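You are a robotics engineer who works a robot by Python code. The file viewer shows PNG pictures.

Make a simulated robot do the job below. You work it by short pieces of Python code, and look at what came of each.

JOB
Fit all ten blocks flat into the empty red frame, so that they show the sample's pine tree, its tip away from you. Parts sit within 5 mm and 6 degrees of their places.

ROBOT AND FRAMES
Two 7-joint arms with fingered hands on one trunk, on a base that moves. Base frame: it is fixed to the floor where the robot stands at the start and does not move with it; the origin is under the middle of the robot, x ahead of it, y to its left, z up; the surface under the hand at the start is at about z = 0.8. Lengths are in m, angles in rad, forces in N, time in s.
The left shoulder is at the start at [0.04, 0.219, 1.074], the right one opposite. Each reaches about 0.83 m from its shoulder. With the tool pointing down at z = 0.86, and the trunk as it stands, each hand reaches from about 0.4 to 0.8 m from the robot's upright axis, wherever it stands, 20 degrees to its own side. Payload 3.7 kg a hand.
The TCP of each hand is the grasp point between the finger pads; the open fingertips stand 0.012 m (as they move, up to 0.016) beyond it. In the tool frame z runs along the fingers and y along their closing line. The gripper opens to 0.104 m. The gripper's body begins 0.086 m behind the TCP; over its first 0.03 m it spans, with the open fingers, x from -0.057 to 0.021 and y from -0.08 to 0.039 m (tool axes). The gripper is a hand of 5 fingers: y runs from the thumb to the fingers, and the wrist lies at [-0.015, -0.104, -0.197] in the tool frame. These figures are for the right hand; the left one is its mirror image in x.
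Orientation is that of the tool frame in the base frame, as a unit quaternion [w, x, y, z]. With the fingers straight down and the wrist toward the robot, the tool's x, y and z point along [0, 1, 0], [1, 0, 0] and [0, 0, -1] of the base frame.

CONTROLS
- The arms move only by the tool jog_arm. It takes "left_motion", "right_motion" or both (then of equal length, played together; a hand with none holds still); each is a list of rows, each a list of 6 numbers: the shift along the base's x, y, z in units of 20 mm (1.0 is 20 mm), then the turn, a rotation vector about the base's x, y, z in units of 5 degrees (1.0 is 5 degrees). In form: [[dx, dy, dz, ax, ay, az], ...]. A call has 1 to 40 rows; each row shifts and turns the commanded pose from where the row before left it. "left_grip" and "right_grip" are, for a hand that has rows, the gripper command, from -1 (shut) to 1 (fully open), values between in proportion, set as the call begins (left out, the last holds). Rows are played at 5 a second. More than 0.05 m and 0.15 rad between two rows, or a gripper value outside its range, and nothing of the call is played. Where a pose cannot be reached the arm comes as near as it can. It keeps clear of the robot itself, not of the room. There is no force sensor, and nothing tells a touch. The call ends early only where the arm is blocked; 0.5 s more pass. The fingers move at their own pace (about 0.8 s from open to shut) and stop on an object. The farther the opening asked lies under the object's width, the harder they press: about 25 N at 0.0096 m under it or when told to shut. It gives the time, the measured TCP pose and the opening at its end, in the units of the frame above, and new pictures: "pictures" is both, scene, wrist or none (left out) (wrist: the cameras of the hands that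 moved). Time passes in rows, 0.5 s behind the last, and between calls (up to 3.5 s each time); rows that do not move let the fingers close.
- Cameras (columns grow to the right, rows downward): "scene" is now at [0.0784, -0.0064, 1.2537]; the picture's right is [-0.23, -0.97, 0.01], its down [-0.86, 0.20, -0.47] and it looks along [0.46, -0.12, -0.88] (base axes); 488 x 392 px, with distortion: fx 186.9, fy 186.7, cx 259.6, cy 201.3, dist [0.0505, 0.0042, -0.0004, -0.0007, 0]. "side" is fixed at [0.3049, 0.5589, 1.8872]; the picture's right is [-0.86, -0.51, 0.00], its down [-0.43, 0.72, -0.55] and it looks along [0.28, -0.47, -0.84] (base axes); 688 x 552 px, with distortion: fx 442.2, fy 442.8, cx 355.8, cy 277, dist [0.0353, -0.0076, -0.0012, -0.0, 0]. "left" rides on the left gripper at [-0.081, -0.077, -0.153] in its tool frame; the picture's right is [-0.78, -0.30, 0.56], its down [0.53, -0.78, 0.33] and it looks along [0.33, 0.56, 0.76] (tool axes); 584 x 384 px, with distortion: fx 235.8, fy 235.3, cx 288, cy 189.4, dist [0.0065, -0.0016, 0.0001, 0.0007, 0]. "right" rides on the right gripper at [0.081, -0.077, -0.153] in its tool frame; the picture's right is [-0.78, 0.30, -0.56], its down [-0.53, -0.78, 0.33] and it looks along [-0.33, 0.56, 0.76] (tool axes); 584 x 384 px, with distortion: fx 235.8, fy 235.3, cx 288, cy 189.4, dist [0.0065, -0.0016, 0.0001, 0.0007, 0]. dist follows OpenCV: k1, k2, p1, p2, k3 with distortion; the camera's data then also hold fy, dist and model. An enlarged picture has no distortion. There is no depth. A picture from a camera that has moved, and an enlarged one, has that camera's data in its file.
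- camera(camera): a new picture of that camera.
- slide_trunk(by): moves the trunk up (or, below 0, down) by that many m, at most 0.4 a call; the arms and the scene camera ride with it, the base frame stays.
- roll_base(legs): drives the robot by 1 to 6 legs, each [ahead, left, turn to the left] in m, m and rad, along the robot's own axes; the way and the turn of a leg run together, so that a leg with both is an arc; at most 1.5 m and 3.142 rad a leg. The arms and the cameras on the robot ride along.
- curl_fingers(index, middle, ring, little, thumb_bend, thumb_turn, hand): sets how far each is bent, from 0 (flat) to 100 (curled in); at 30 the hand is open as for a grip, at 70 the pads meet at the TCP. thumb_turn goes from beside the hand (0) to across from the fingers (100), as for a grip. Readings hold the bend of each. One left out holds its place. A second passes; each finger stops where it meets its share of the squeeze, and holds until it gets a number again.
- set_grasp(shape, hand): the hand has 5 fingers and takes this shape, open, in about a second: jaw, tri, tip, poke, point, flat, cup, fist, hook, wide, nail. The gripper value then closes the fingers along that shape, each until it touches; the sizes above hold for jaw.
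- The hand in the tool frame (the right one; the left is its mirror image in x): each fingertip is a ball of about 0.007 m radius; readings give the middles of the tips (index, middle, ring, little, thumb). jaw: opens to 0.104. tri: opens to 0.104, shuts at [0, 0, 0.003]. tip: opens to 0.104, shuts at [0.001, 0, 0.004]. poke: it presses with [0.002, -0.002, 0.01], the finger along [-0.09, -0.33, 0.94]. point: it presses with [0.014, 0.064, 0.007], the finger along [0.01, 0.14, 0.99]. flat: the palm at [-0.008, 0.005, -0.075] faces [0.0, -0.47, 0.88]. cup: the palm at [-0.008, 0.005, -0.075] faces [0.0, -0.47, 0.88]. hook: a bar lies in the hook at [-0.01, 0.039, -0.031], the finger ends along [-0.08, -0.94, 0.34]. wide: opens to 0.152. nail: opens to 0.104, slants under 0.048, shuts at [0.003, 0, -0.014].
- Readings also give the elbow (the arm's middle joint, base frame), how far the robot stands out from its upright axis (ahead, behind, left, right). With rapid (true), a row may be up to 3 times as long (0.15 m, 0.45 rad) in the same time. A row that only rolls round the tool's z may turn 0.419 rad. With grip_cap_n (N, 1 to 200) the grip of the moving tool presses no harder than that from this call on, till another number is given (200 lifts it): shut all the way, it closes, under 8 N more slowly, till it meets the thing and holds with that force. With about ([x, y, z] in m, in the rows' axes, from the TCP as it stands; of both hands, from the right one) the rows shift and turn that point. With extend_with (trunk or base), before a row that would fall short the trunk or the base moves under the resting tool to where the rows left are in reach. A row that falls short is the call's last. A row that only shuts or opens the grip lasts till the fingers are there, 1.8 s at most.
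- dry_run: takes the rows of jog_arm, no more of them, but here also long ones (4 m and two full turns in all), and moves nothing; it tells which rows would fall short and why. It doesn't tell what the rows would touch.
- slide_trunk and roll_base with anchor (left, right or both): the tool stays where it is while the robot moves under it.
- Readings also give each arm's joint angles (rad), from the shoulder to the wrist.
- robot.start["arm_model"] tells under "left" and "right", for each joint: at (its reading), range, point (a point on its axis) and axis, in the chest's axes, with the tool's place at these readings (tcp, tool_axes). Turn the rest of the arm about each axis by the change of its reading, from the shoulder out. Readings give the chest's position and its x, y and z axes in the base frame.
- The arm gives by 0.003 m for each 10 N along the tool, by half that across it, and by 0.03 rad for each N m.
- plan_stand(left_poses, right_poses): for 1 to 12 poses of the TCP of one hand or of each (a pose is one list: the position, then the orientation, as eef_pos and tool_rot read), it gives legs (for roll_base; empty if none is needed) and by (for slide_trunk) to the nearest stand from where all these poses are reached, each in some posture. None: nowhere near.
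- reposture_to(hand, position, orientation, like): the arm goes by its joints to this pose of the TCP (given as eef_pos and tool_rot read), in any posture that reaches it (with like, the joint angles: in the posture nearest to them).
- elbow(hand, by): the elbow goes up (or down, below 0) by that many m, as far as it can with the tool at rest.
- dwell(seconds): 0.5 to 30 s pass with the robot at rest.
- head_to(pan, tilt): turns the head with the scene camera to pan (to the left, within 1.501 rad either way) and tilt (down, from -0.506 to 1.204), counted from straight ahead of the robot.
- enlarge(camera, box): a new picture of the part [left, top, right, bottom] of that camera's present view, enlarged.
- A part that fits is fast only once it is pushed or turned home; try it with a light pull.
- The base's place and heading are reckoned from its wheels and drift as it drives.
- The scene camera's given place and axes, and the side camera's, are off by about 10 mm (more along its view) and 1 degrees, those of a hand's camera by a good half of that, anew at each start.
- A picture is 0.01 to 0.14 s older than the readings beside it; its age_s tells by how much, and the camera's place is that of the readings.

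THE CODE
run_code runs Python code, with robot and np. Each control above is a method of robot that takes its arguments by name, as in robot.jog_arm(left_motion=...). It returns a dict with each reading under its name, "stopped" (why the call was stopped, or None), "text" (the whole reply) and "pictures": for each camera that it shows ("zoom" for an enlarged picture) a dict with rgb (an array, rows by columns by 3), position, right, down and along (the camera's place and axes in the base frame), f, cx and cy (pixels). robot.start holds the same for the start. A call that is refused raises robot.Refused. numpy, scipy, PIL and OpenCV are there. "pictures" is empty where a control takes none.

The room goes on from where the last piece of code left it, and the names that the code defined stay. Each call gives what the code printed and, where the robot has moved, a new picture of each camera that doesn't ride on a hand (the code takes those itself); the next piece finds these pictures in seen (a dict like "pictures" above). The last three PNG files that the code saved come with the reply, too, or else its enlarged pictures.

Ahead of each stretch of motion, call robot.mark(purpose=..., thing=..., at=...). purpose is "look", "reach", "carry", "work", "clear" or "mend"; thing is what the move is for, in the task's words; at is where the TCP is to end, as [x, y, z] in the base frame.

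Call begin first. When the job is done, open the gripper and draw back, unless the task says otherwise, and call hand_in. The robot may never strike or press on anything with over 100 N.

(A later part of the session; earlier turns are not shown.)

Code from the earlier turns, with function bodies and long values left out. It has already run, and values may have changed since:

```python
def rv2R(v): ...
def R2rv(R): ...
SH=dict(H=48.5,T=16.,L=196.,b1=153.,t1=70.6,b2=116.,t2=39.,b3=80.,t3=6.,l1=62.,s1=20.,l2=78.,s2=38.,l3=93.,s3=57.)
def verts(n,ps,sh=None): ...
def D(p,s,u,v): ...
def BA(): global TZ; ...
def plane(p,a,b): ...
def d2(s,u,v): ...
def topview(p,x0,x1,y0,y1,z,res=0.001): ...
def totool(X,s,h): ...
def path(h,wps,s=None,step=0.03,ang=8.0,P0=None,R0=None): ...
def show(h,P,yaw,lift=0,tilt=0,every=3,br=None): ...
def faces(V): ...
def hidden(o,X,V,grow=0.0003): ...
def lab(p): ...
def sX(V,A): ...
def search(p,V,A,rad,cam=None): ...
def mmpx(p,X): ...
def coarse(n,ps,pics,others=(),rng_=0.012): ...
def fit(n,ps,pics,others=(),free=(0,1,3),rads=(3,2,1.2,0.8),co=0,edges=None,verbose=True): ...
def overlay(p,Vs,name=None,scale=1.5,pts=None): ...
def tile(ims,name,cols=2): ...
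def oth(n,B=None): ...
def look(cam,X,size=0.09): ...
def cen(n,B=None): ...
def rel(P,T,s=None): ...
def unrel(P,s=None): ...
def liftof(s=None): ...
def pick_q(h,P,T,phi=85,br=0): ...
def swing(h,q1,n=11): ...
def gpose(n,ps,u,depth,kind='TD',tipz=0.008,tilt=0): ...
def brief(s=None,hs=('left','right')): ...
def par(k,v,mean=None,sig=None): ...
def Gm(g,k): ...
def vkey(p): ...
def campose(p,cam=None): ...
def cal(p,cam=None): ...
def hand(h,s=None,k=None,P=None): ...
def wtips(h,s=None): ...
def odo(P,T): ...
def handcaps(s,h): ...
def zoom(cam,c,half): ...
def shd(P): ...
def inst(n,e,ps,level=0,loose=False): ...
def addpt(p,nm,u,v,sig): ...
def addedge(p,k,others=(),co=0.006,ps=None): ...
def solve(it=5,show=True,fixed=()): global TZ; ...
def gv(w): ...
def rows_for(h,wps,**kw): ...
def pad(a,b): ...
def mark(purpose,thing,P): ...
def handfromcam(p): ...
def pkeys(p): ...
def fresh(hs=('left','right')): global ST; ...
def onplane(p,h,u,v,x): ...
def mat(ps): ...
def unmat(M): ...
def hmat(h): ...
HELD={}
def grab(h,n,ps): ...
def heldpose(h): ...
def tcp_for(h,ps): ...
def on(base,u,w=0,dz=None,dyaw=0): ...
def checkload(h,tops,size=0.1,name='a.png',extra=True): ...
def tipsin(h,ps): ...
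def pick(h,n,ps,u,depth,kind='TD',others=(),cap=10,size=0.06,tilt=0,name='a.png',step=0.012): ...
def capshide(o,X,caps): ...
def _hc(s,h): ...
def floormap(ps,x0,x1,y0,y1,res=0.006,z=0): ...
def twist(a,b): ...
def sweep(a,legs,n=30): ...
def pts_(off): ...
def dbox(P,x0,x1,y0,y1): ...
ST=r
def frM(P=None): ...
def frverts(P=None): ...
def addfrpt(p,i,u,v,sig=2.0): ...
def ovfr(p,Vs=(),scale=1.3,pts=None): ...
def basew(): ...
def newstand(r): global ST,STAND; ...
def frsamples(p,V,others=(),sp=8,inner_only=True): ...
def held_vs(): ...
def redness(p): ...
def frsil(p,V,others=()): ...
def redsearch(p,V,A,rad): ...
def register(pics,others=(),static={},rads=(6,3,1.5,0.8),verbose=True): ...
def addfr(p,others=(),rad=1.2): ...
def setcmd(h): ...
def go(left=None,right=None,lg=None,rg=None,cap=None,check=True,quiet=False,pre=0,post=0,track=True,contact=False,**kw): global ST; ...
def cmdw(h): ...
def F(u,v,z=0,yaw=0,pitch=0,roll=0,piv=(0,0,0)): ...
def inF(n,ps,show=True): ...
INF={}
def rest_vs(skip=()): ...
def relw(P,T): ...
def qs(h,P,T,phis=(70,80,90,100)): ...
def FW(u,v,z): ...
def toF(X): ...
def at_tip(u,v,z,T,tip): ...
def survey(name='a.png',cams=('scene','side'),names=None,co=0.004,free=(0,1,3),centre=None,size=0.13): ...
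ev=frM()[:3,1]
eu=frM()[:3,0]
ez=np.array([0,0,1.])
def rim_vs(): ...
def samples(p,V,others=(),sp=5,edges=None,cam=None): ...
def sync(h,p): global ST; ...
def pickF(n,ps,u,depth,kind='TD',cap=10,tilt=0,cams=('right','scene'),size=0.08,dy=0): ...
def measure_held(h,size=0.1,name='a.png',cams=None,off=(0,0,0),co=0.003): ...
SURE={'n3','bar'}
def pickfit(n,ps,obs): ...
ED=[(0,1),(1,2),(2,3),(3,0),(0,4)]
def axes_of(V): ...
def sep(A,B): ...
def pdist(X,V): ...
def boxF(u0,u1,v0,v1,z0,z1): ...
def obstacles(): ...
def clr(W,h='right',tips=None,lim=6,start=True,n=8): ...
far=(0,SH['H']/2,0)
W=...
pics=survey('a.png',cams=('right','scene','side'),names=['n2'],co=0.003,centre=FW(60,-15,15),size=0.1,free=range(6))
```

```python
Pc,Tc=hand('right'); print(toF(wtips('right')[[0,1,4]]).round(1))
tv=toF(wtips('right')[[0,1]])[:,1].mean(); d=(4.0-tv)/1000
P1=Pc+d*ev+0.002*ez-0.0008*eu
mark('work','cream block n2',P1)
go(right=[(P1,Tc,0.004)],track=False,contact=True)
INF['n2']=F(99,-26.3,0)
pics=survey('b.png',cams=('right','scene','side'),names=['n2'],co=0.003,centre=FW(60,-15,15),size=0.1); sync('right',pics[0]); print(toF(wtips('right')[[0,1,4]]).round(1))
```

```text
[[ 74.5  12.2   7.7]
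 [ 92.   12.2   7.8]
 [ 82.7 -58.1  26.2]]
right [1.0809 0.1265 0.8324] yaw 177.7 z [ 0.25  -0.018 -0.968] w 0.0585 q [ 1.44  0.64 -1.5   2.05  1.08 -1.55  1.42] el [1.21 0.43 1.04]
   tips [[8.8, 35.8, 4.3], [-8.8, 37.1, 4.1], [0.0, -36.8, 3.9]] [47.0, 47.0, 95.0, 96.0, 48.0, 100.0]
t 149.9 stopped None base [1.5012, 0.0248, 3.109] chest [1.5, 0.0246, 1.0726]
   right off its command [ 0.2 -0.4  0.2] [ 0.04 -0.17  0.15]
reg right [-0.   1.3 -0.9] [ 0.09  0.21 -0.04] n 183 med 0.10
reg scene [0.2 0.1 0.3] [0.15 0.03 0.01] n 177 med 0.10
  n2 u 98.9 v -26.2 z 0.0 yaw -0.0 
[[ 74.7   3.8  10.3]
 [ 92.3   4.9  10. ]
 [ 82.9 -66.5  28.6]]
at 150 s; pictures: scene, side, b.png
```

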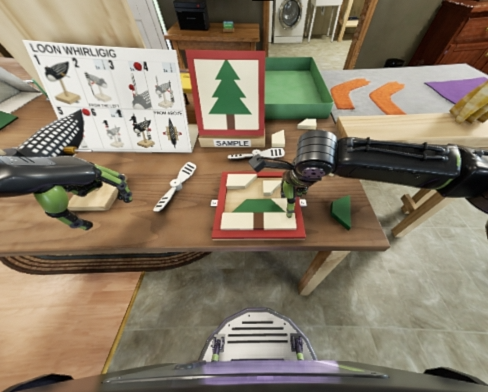

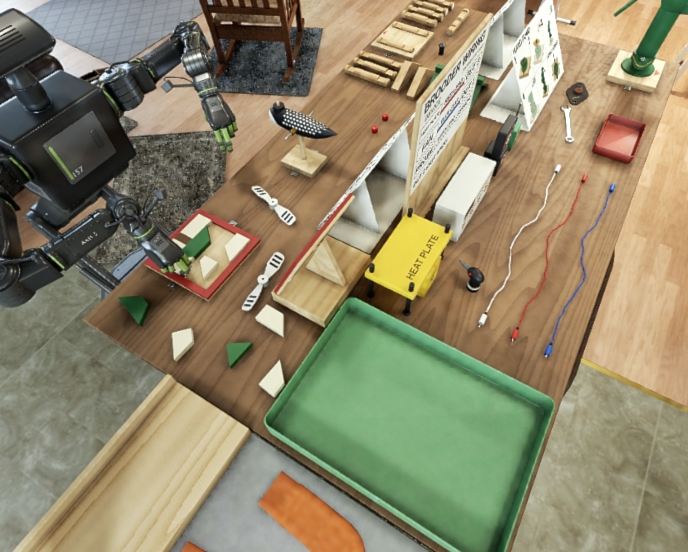

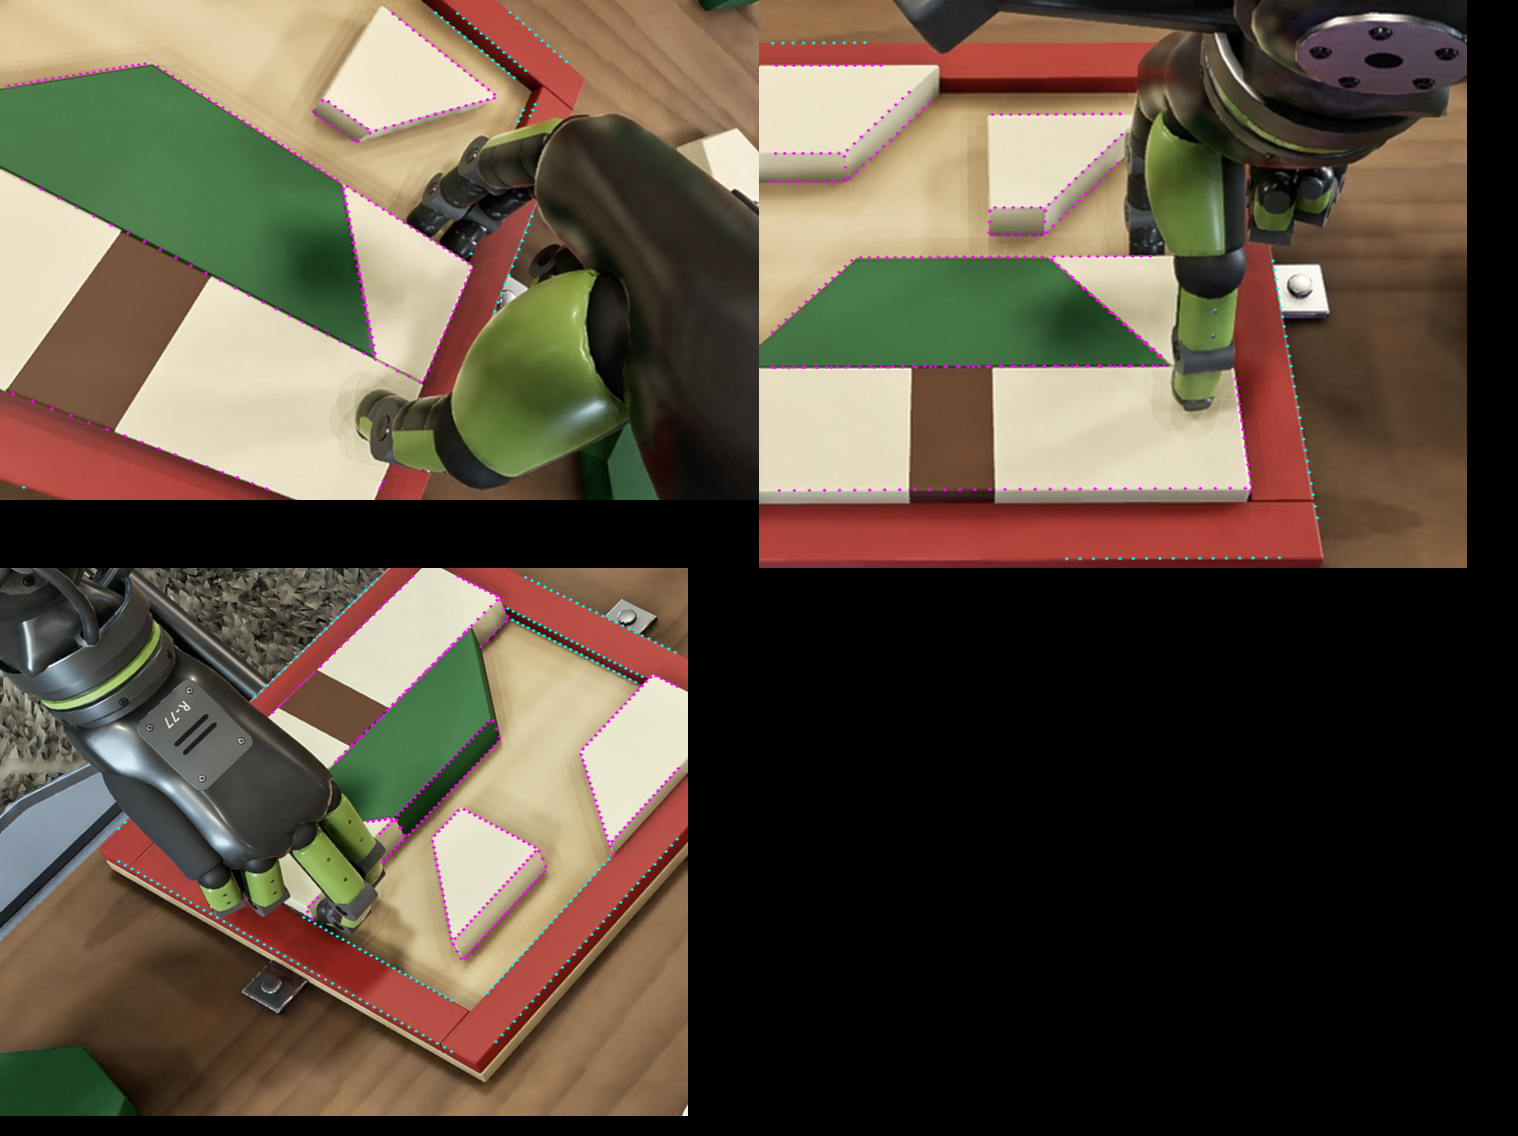

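```python
SURE|={'n2','gB'}
Pc,Tc=hand('right'); Pg,Tg=gpose('n1',INF['n1'],0.015,0.0045,'TD',tipz=0.0037)
Tm=rv2R(0.4*R2rv(Tg@Tc.T))@Tc
W=[(Pc+0.006*ev+0.007*ez-0.002*eu,Tc,0.01),(Pc+0.02*ev+0.024*ez-0.012*eu,Tm,0.02),(Pg+[0,0,0.024]+0.012*eu-0.012*ev,Tg,0.02),(Pg+[0,0,0.018],Tg,0.015)]
clr(W); mark('reach','cream block n1',Pg)
go(right=W,track=False)
pics=survey('b.png',cams=('right','scene','side'),names=['n1'],co=0.003,centre=FW(35,40,15),size=0.09); sync('right',pics[0])
print((tipsin('right',INF['n1'])*1000).round(1).tolist())
q=pickF('n1',INF['n1'],0.015,0.0042,dy=0.0007); inF('n1',q);
```

```text
leg 1 idx/n2 -0.9 mid/n2 0.2 mid/rimR 1.5 mid/floor 3.9 idx/floor 4.1 th/bar 5.5
 leg 2 
 leg 3 
 leg 4 
right [1.0018 0.0761 0.8428] yaw 178.0 z [ 0.003 -0.001 -1.   ] w 0.0578 q [ 1.46  0.44 -1.55  1.87  0.82 -1.49  1.46] el [1.18 0.37 1.04]
   tips [[7.6, 35.4, 3.6], [-8.8, 36.1, 3.9], [0.0, -36.8, 3.9]] [48.0, 48.0, 95.0, 96.0, 48.0, 100.0]
t 151.9 stopped None base [1.5013, 0.0248, 3.109] chest [1.5005, 0.0246, 1.0749]
   right off its command [-0.4 -0.3 -0.1] [ 0.22 -0.21 -0.14]
reg right [-0.5 -0.3 -1.9] [-0.12  0.1  -0.15] n 153 med 0.09
reg scene [-0.  -0.3  0.6] [ 0.13  0.03 -0.08] n 299 med 0.09
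  n1 u 14.2 v 47.1 z 0.0 yaw -0.0 
[[7.2, 35.6, 30.3], [23.6, 36.2, 30.1], [14.6, -36.6, 30.4]]
right [0.9997 0.0776 0.8259] yaw 178.6 z [-0.005 -0.01  -1.   ] w 0.0578 q [ 1.42  0.45 -1.58  1.86  0.78 -1.44  1.47] el [1.18 0.37 1.03]
   tips [[7.6, 35.4, 3.6], [-8.8, 36.1, 3.9], [0.0, -36.8, 3.9]] [48.0, 48.0, 95.0, 96.0, 48.0, 100.0]
t 153.0 stopped None base [1.5013, 0.0248, 3.109] chest [1.5006, 0.0246, 1.0787]
   right off its command [-1.1  1.5 -0.3] [-0.19  0.03  0.3 ]
n1 [1.0578 0.1201 0.8095] [-179.9    0.     0. ]  right n83/94 med0.08 scene n32/32 med0.11
  moved [-0.1  0.1] tips [[8.3, 36.9, 13.3], [24.7, 37.7, 12.9], [16.3, -35.2, 12.9]]
right [0.9999 0.0773 0.8259] yaw 178.6 z [-0.006 -0.01  -1.   ] w 0.0442 q [ 1.42  0.45 -1.58  1.87  0.78 -1.44  1.47] el [1.18 0.37 1.03]
   tips [[9.5, 28.7, 4.2], [-8.4, 29.1, 4.3], [0.3, -31.6, 2.8]] [53.0, 53.0, 98.0, 99.0, 52.0, 100.0]
t 154.3 stopped None base [1.5013, 0.0248, 3.109] chest [1.5006, 0.0246, 1.0786]
n1 [1.0566 0.1204 0.8095] [-180.2    0.     0. ]  right n87/90 med0.13 scene n28/30 med0.15
  moved [-1.2  0.3] tips [[5.7, 29.1, 12.8], [23.6, 29.6, 12.6], [15.6, -31.1, 14.0]]
  n1 in frame: uvz [14.6 48.4  0. ] yaw -0.2 pitch,roll [0. 0.] bottom corners [[14.5, 23.8, 0.0], [35.9, 23.7, 0.0], [77.7, 72.7, 0.0], [14.7, 72.9, 0.0]]
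at 154 s; pictures: scene, side, b.png, a.png
```

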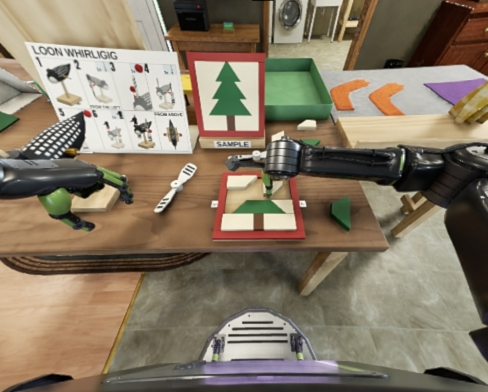

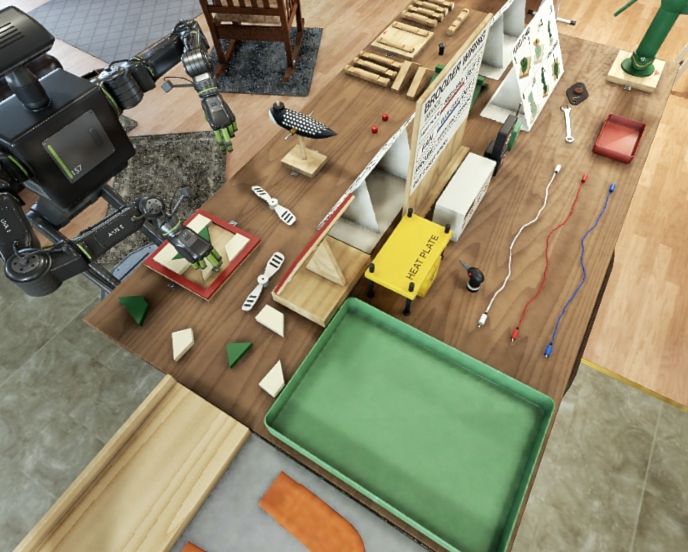

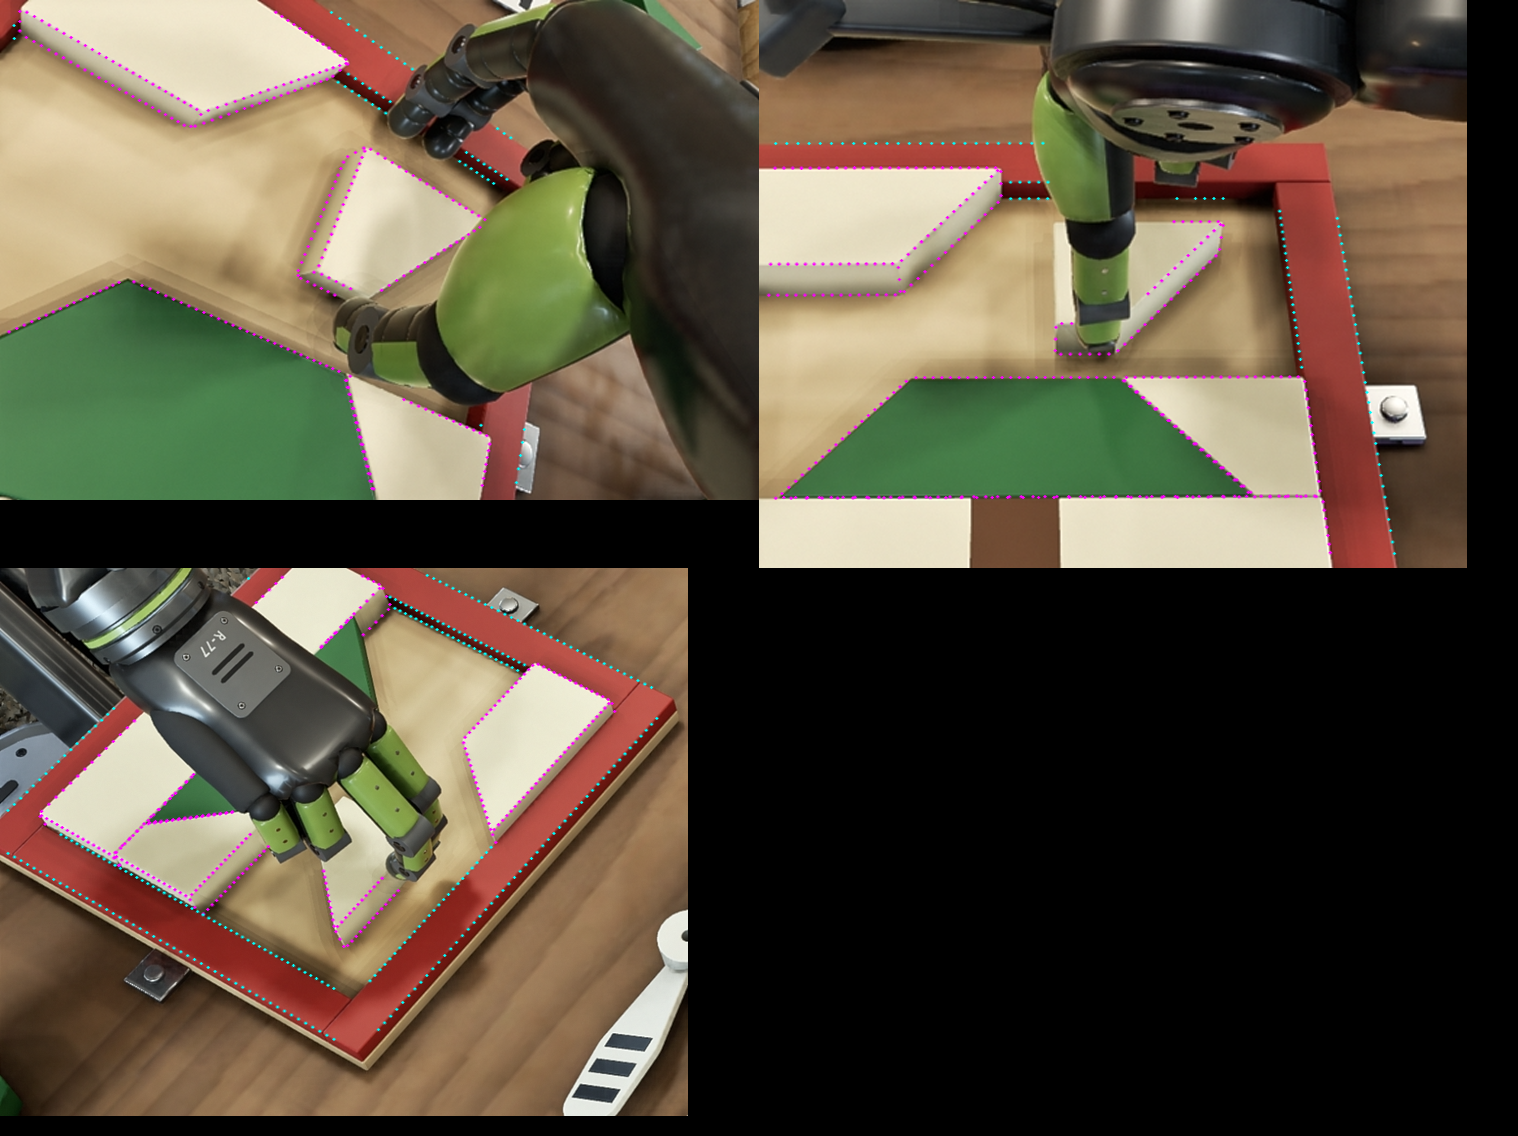

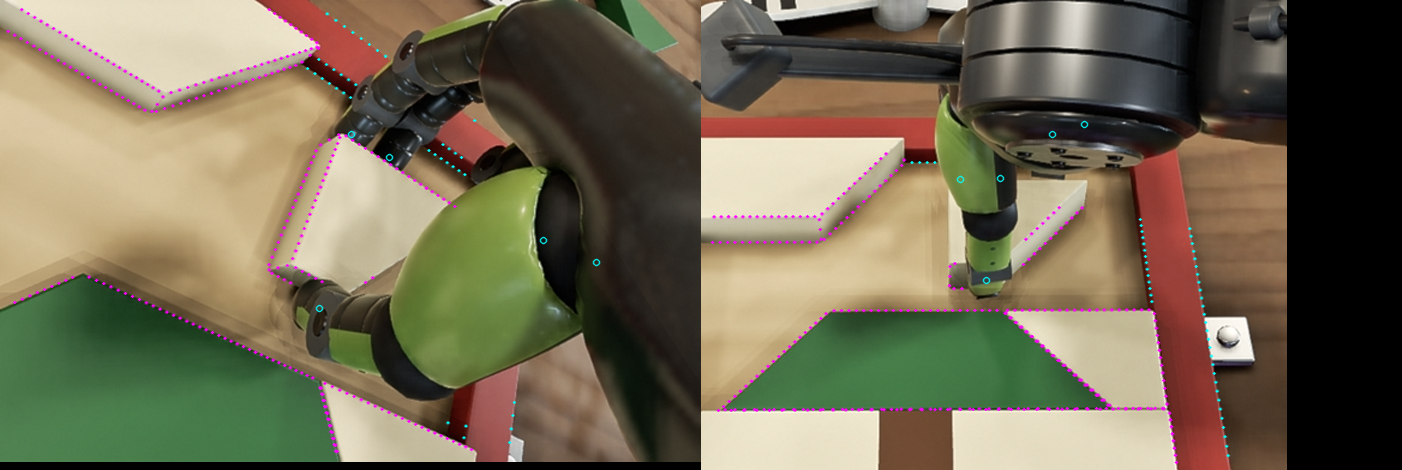

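```python
W=[(*tcp_for('right',F(12,45,14,0,-2,0,far)),0.014),(*tcp_for('right',F(0,34,27,0,-5,0,far)),0.02),(*tcp_for('right',F(-80,-9,26,0,-12,0,far)),0.025),(*tcp_for('right',F(-95,-14,19,0,-13,0,far)),0.015),(*tcp_for('right',F(-96.3,-15,9,0,-13,0,far)),0.008)]
clr(W+[tcp_for('right',F(-97.5,-20,0.5,0,-13,0,far)),tcp_for('right',F(-99,-26.3,0.5,0,-13,0,far))])
mark('carry','cream block n1',tcp_for('right',F(-99,-26.3,0.5,0,-13,0,far))[0])
go(right=W,track=False)
q,pics=measure_held('right',size=0.1)
```

```text
leg 1 blk/floor 1.7
 leg 2 
 leg 3 
 leg 4 blk/gB 4.8
 leg 5 blk/rimL 4.0 blk/gB 4.9
 leg 6 blk/floor 0.5 idx/rimL 2.0 blk/gB 2.8 blk/rimL 2.8 th/bar 3.6 th/gB 4.5 mid/floor 4.6 idx/floor 4.9
 leg 7 blk/gB -0.2 blk/floor 0.5 idx/rimL 0.6 blk/rimL 1.3 blk/bar 1.4 th/bar 2.6 th/gB 4.1 mid/floor 4.6 idx/floor 4.9
right [ 1.0563 -0.0362  0.8379] yaw 178.5 z [ 0.215 -0.013 -0.976] w 0.0444 q [ 1.46  0.11 -1.51  1.66  1.04 -1.6   1.53] el [1.15 0.27 1.04]
   tips [[9.5, 28.7, 4.2], [-9.2, 28.5, 4.3], [0.3, -31.6, 2.8]] [53.0, 54.0, 100.0, 100.0, 52.0, 100.0]
t 157.1 stopped None base [1.5013, 0.0248, 3.109] chest [1.5005, 0.0245, 1.0706]
   right off its command [-0.7 -0.7 -2.4] [ 0.1   0.28 -0.05]
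reg right [ 0.2  0.9 -0.5] [ 0.07 -0.03 -0.02] n 369 med 0.14
reg scene [-0.5 -1.1  0.6] [ 0.06  0.09 -0.06] n 566 med 0.11
n1 [1.1198 0.0095 0.8221] [179.7 -14.   -0.6]  right n71/73 med0.12 scene n65/65 med0.21 side n25/25 med0.08
  vs expected [ 0.5 -0.2  0.7] [-0.1 -1.5 -0.6]
  n1 in frame: uvz [-96.3 -14.7  12.6] yaw -0.4 pitch,roll [-14.   -0.6] bottom corners [[-96.5, -38.6, 18.5], [-75.1, -38.7, 18.7], [-33.1, 8.8, 7.3], [-96.1, 9.1, 6.6]]
  tips in block [[5.9, 29.4, 12.9], [24.6, 29.4, 12.5], [15.9, -30.8, 12.5]] in frame [[-90.3, 16.8, 18.0], [-71.6, 16.7, 17.8], [-80.7, -41.7, 32.3]]
at 157 s; pictures: scene, side, a.png
```

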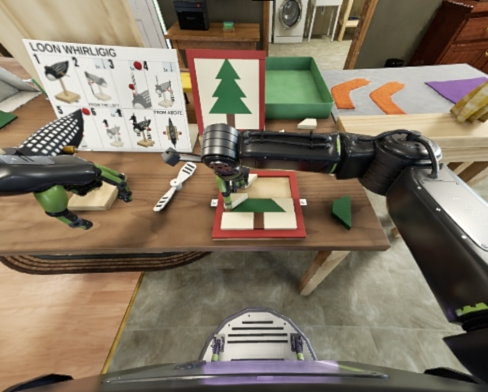

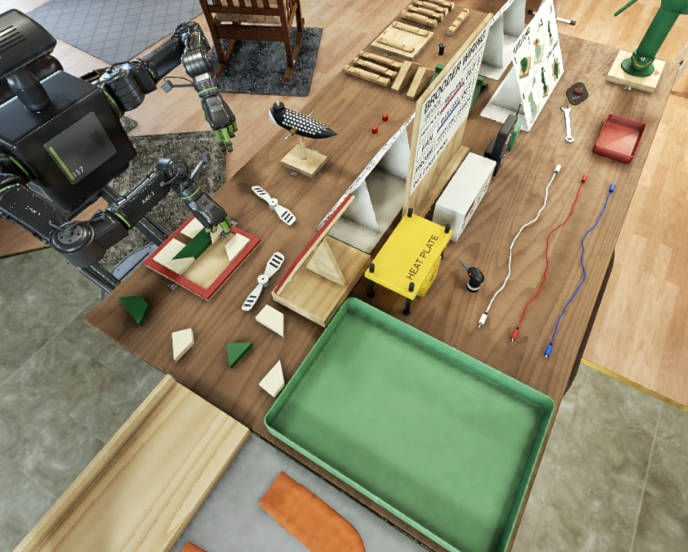

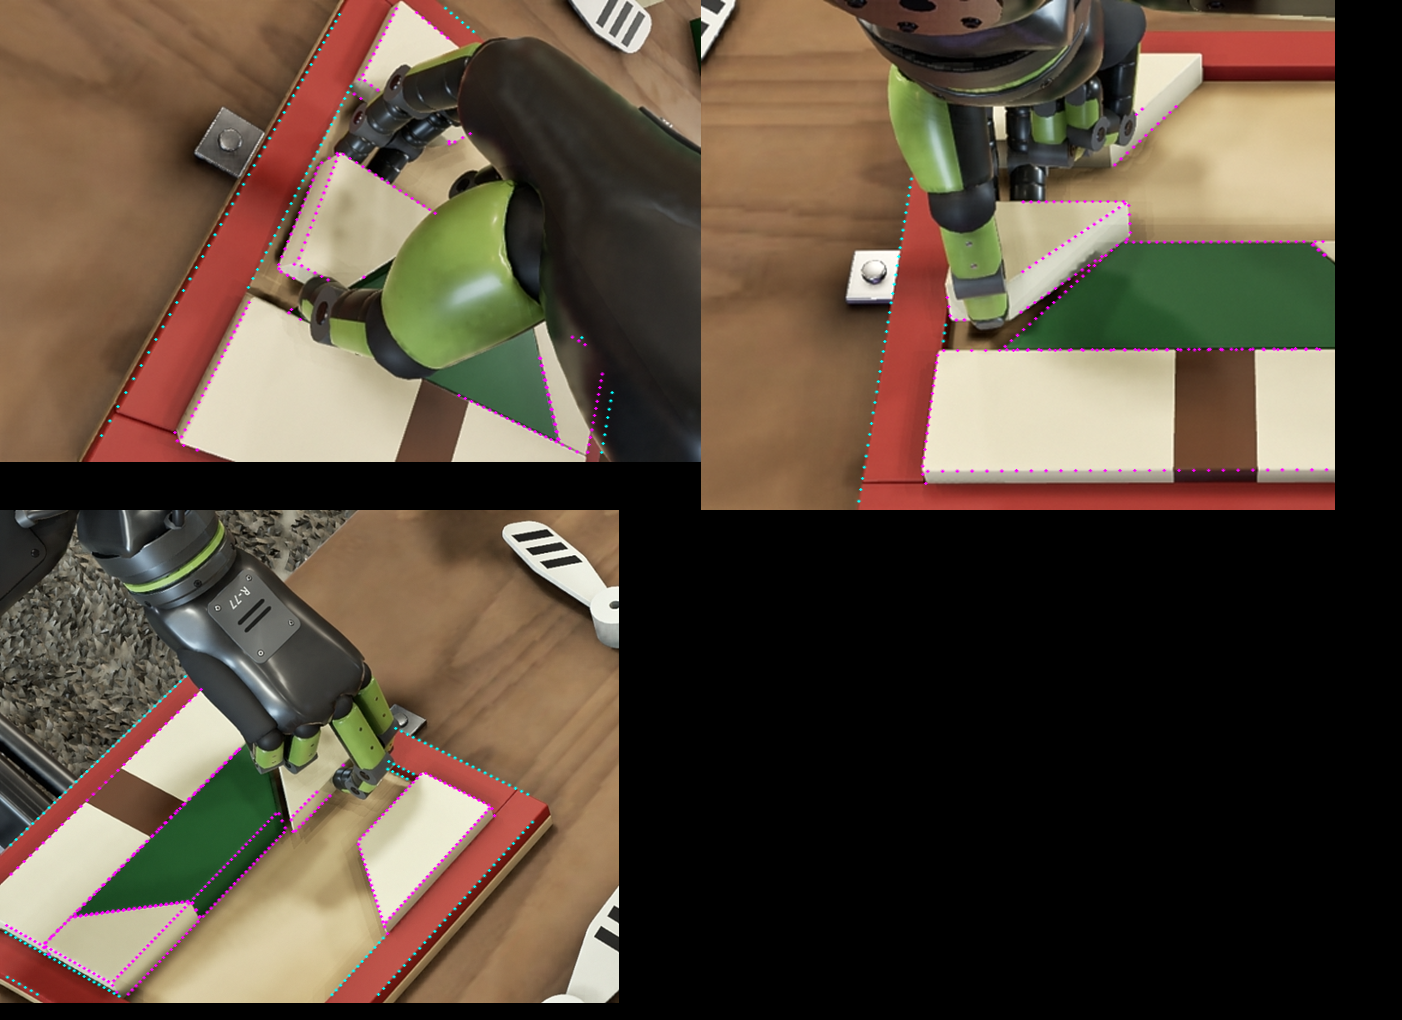

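```python
W=[(*tcp_for('right',F(-97.3,-18,3,0,-13,0,far)),0.007),(*tcp_for('right',F(-98.6,-22,1.3,0,-13,0,far)),0.005),(*tcp_for('right',F(-99.3,-26.0,1.0,0,-13,0,far)),0.004)]
clr(W); go(right=W,track=False,contact=True)
q,pics=measure_held('right',size=0.1)
```

```text
leg 1 blk/rimL 3.0 blk/floor 3.0 idx/rimL 3.4 blk/gB 3.9 th/bar 5.4 th/gB 5.7
 leg 2 blk/floor 1.3 idx/rimL 1.4 blk/rimL 1.7 th/bar 2.2 blk/gB 2.3 th/gB 3.5 mid/floor 5.4 blk/bar 5.7 idx/floor 5.8
 leg 3 blk/gB 0.2 idx/rimL 0.7 blk/rimL 1.0 blk/floor 1.0 th/bar 1.6 blk/bar 1.7 th/gB 3.4 mid/floor 5.1 idx/floor 5.5
right [ 1.0665 -0.0401  0.8309] yaw 179.0 z [ 0.204 -0.024 -0.979] w 0.0444 q [ 1.45  0.12 -1.52  1.71  1.01 -1.6   1.57] el [1.15 0.27 1.03]
   tips [[9.5, 28.7, 4.2], [-9.2, 28.5, 4.3], [0.3, -31.6, 2.8]] [53.0, 54.0, 100.0, 100.0, 52.0, 100.0]
t 158.2 stopped None base [1.5013, 0.0248, 3.109] chest [1.5005, 0.0245, 1.0706]
   right off its command [-0.5 -0.4 -1.9] [-0.04 -0.16  0.04]
reg right [ 1.2  0.9 -1.8] [ 0.03  0.05 -0.05] n 279 med 0.05
reg scene [ 0.1 -0.4  0.7] [ 0.13  0.03 -0.02] n 496 med 0.11
n1 [1.1301 0.0065 0.8166] [-180.1  -13.7    0. ]  right n59/59 med0.09 scene n41/41 med0.20 side n25/25 med0.05
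  vs expected [-0.1  0.1 -0.3] [-0.2 -0.4  0. ]
  n1 in frame: uvz [-99.3 -25.    7. ] yaw -0.2 pitch,roll [-13.7   0. ] bottom corners [[-99.4, -48.9, 12.9], [-78.0, -48.9, 12.9], [-36.3, -1.3, 1.2], [-99.3, -1.1, 1.2]]
  tips in block [[5.7, 29.1, 13.3], [24.4, 29.2, 12.9], [16.0, -31.0, 12.6]] in frame [[-93.6, 6.4, 13.1], [-74.9, 6.4, 12.7], [-83.4, -52.2, 26.6]]
at 158 s; pictures: scene, side, a.png
```

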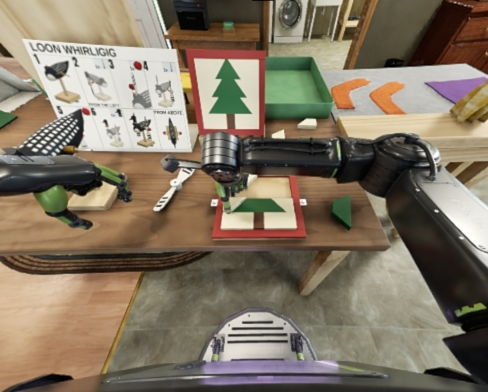

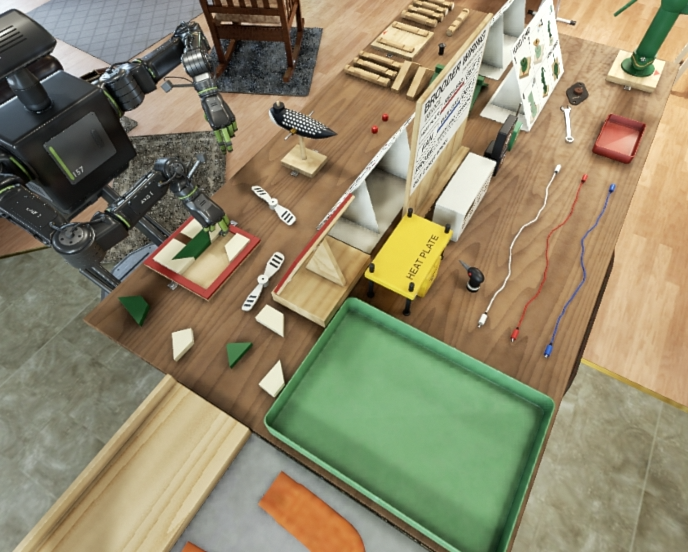

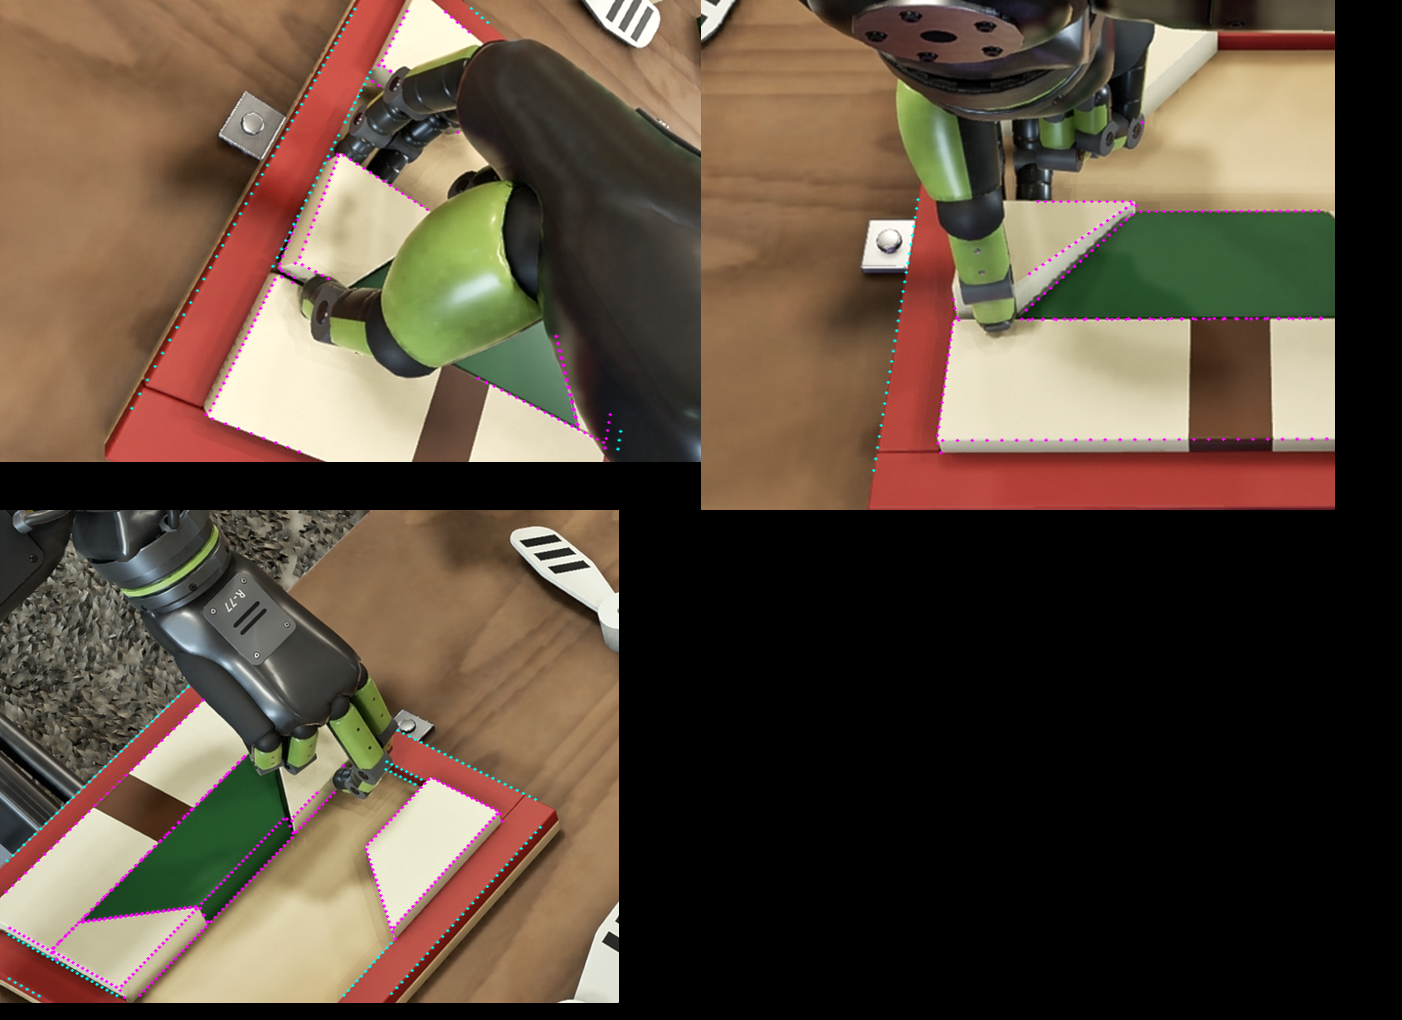

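```python
mark('clear','cream block n1',hand('right')[0])
go(right=[],rg=gv(0.056)); HELD.pop('right'); INF['n1']=F(-99.3,-25,0)
pics=survey('a.png',cams=('right','scene','side'),names=['n1'],co=0.003,centre=FW(-60,-15,15),size=0.1,free=range(6)); sync('right',pics[0]); inF('n1',INF['n1']); print(toF(wtips('right')[[0,1,4]]).round(1))
```

```text
right [ 1.0664 -0.0401  0.8311] yaw 179.0 z [ 0.205 -0.024 -0.979] w 0.0555 q [ 1.45  0.12 -1.52  1.71  1.01 -1.6   1.56] el [1.15 0.27 1.03]
   tips [[8.9, 34.1, 3.8], [-9.2, 35.8, 4.2], [0.4, -35.9, 2.6]] [49.0, 49.0, 98.0, 99.0, 50.0, 100.0]
t 159.5 stopped None base [1.5013, 0.0248, 3.109] chest [1.5005, 0.0246, 1.0706]
reg right [ 1.1  0.5 -1.7] [-0.05  0.04 -0.03] n 36 med 0.07
reg scene [0.2 0.1 0.1] [ 0.09  0.03 -0.03] n 110 med 0.07
  n1 u -100.0 v -22.2 z -0.1 yaw -1.2 [-0.3  0.5]
  n1 in frame: uvz [-100.   -22.2   -0.1] yaw -1.2 pitch,roll [-0.3  0.5] bottom corners [[-100.5, -46.7, 0.0], [-79.1, -47.2, -0.2], [-36.5, 1.1, -0.8], [-99.5, 2.4, -0.3]]
[[-93.1  12.   12.4]
 [-75.   13.8  11.3]
 [-83.6 -56.2  27.8]]
at 160 s; pictures: scene, side, a.png
```

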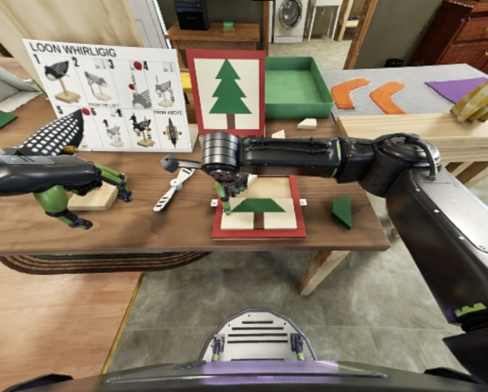

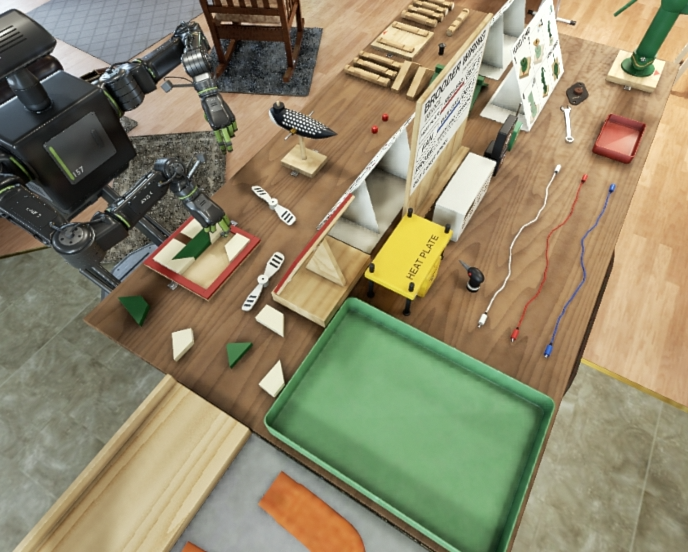

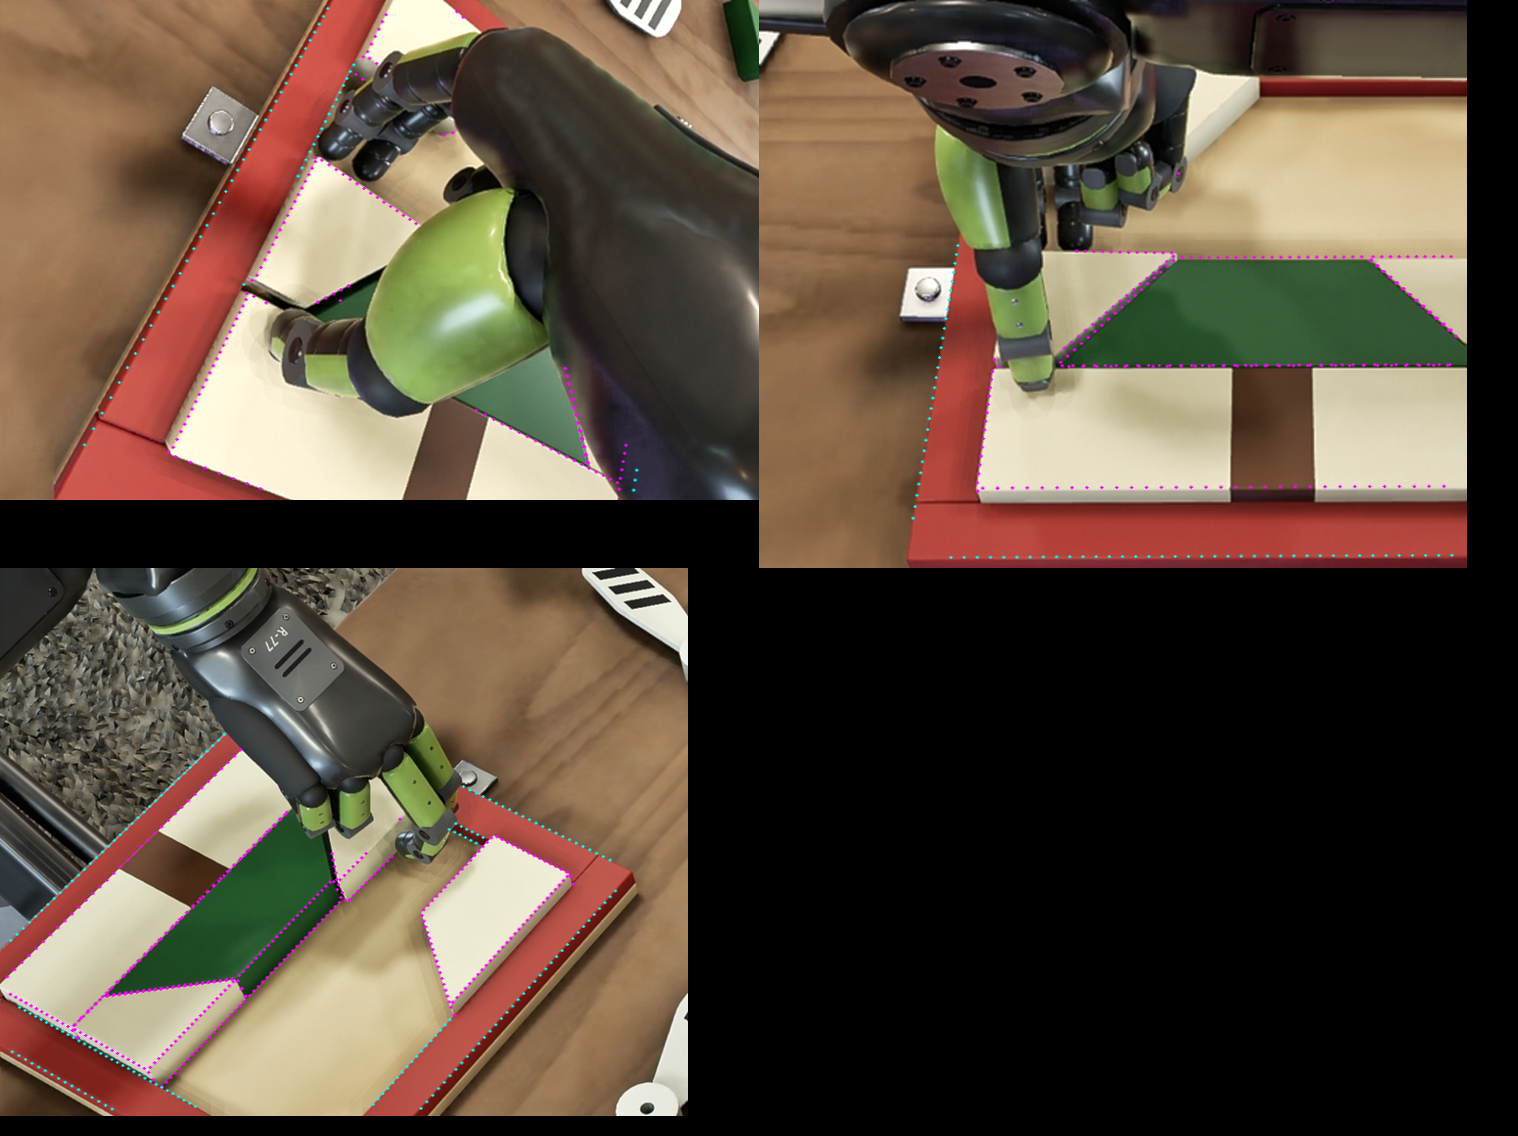

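```python
Pc,Tc=hand('right')
tv=toF(wtips('right')[[0,1]])[:,1].mean(); d=(3.6-tv)/1000
P1=Pc+d*ev-0.0005*ez+0.002*eu
mark('work','cream block n1',P1)
go(right=[(P1,Tc,0.004)],track=False,contact=True)
INF['n1']=F(-99.5,-26.3,0)
pics=survey('b.png',cams=('right','scene','side'),names=['n1','gB'],co=0.003,centre=FW(-50,-15,15),size=0.11); sync('right',pics[0]); print(toF(wtips('right')[[0,1,4]]).round(1))
```

```text
right [ 1.0756 -0.0366  0.8307] yaw 179.1 z [ 0.201 -0.024 -0.979] w 0.0562 q [ 1.44  0.13 -1.52  1.75  1.01 -1.62  1.59] el [1.16 0.28 1.04]
   tips [[8.2, 34.9, 4.0], [-8.9, 35.9, 4.0], [0.4, -35.9, 2.6]] [48.0, 48.0, 95.0, 96.0, 50.0, 100.0]
t 160.5 stopped None base [1.5012, 0.0248, 3.109] chest [1.5004, 0.0245, 1.0706]
   right off its command [-1.   0.7 -1.2] [-0.05  0.02  0.06]
reg right [ 0.4  0.1 -2.4] [ 0.    0.04 -0.02] n 71 med 0.03
reg scene [0.2 0.1 0.1] [ 0.09  0.03 -0.02] n 107 med 0.07
  n1 u -98.8 v -26.3 z 0.0 yaw -0.1 
  gB u 0.2 v -26.3 z 0.0 yaw -0.1 
[[-89.8   3.6  12.2]
 [-72.7   4.8  11.6]
 [-80.9 -65.4  27.7]]
at 160 s; pictures: scene, side, b.png
```

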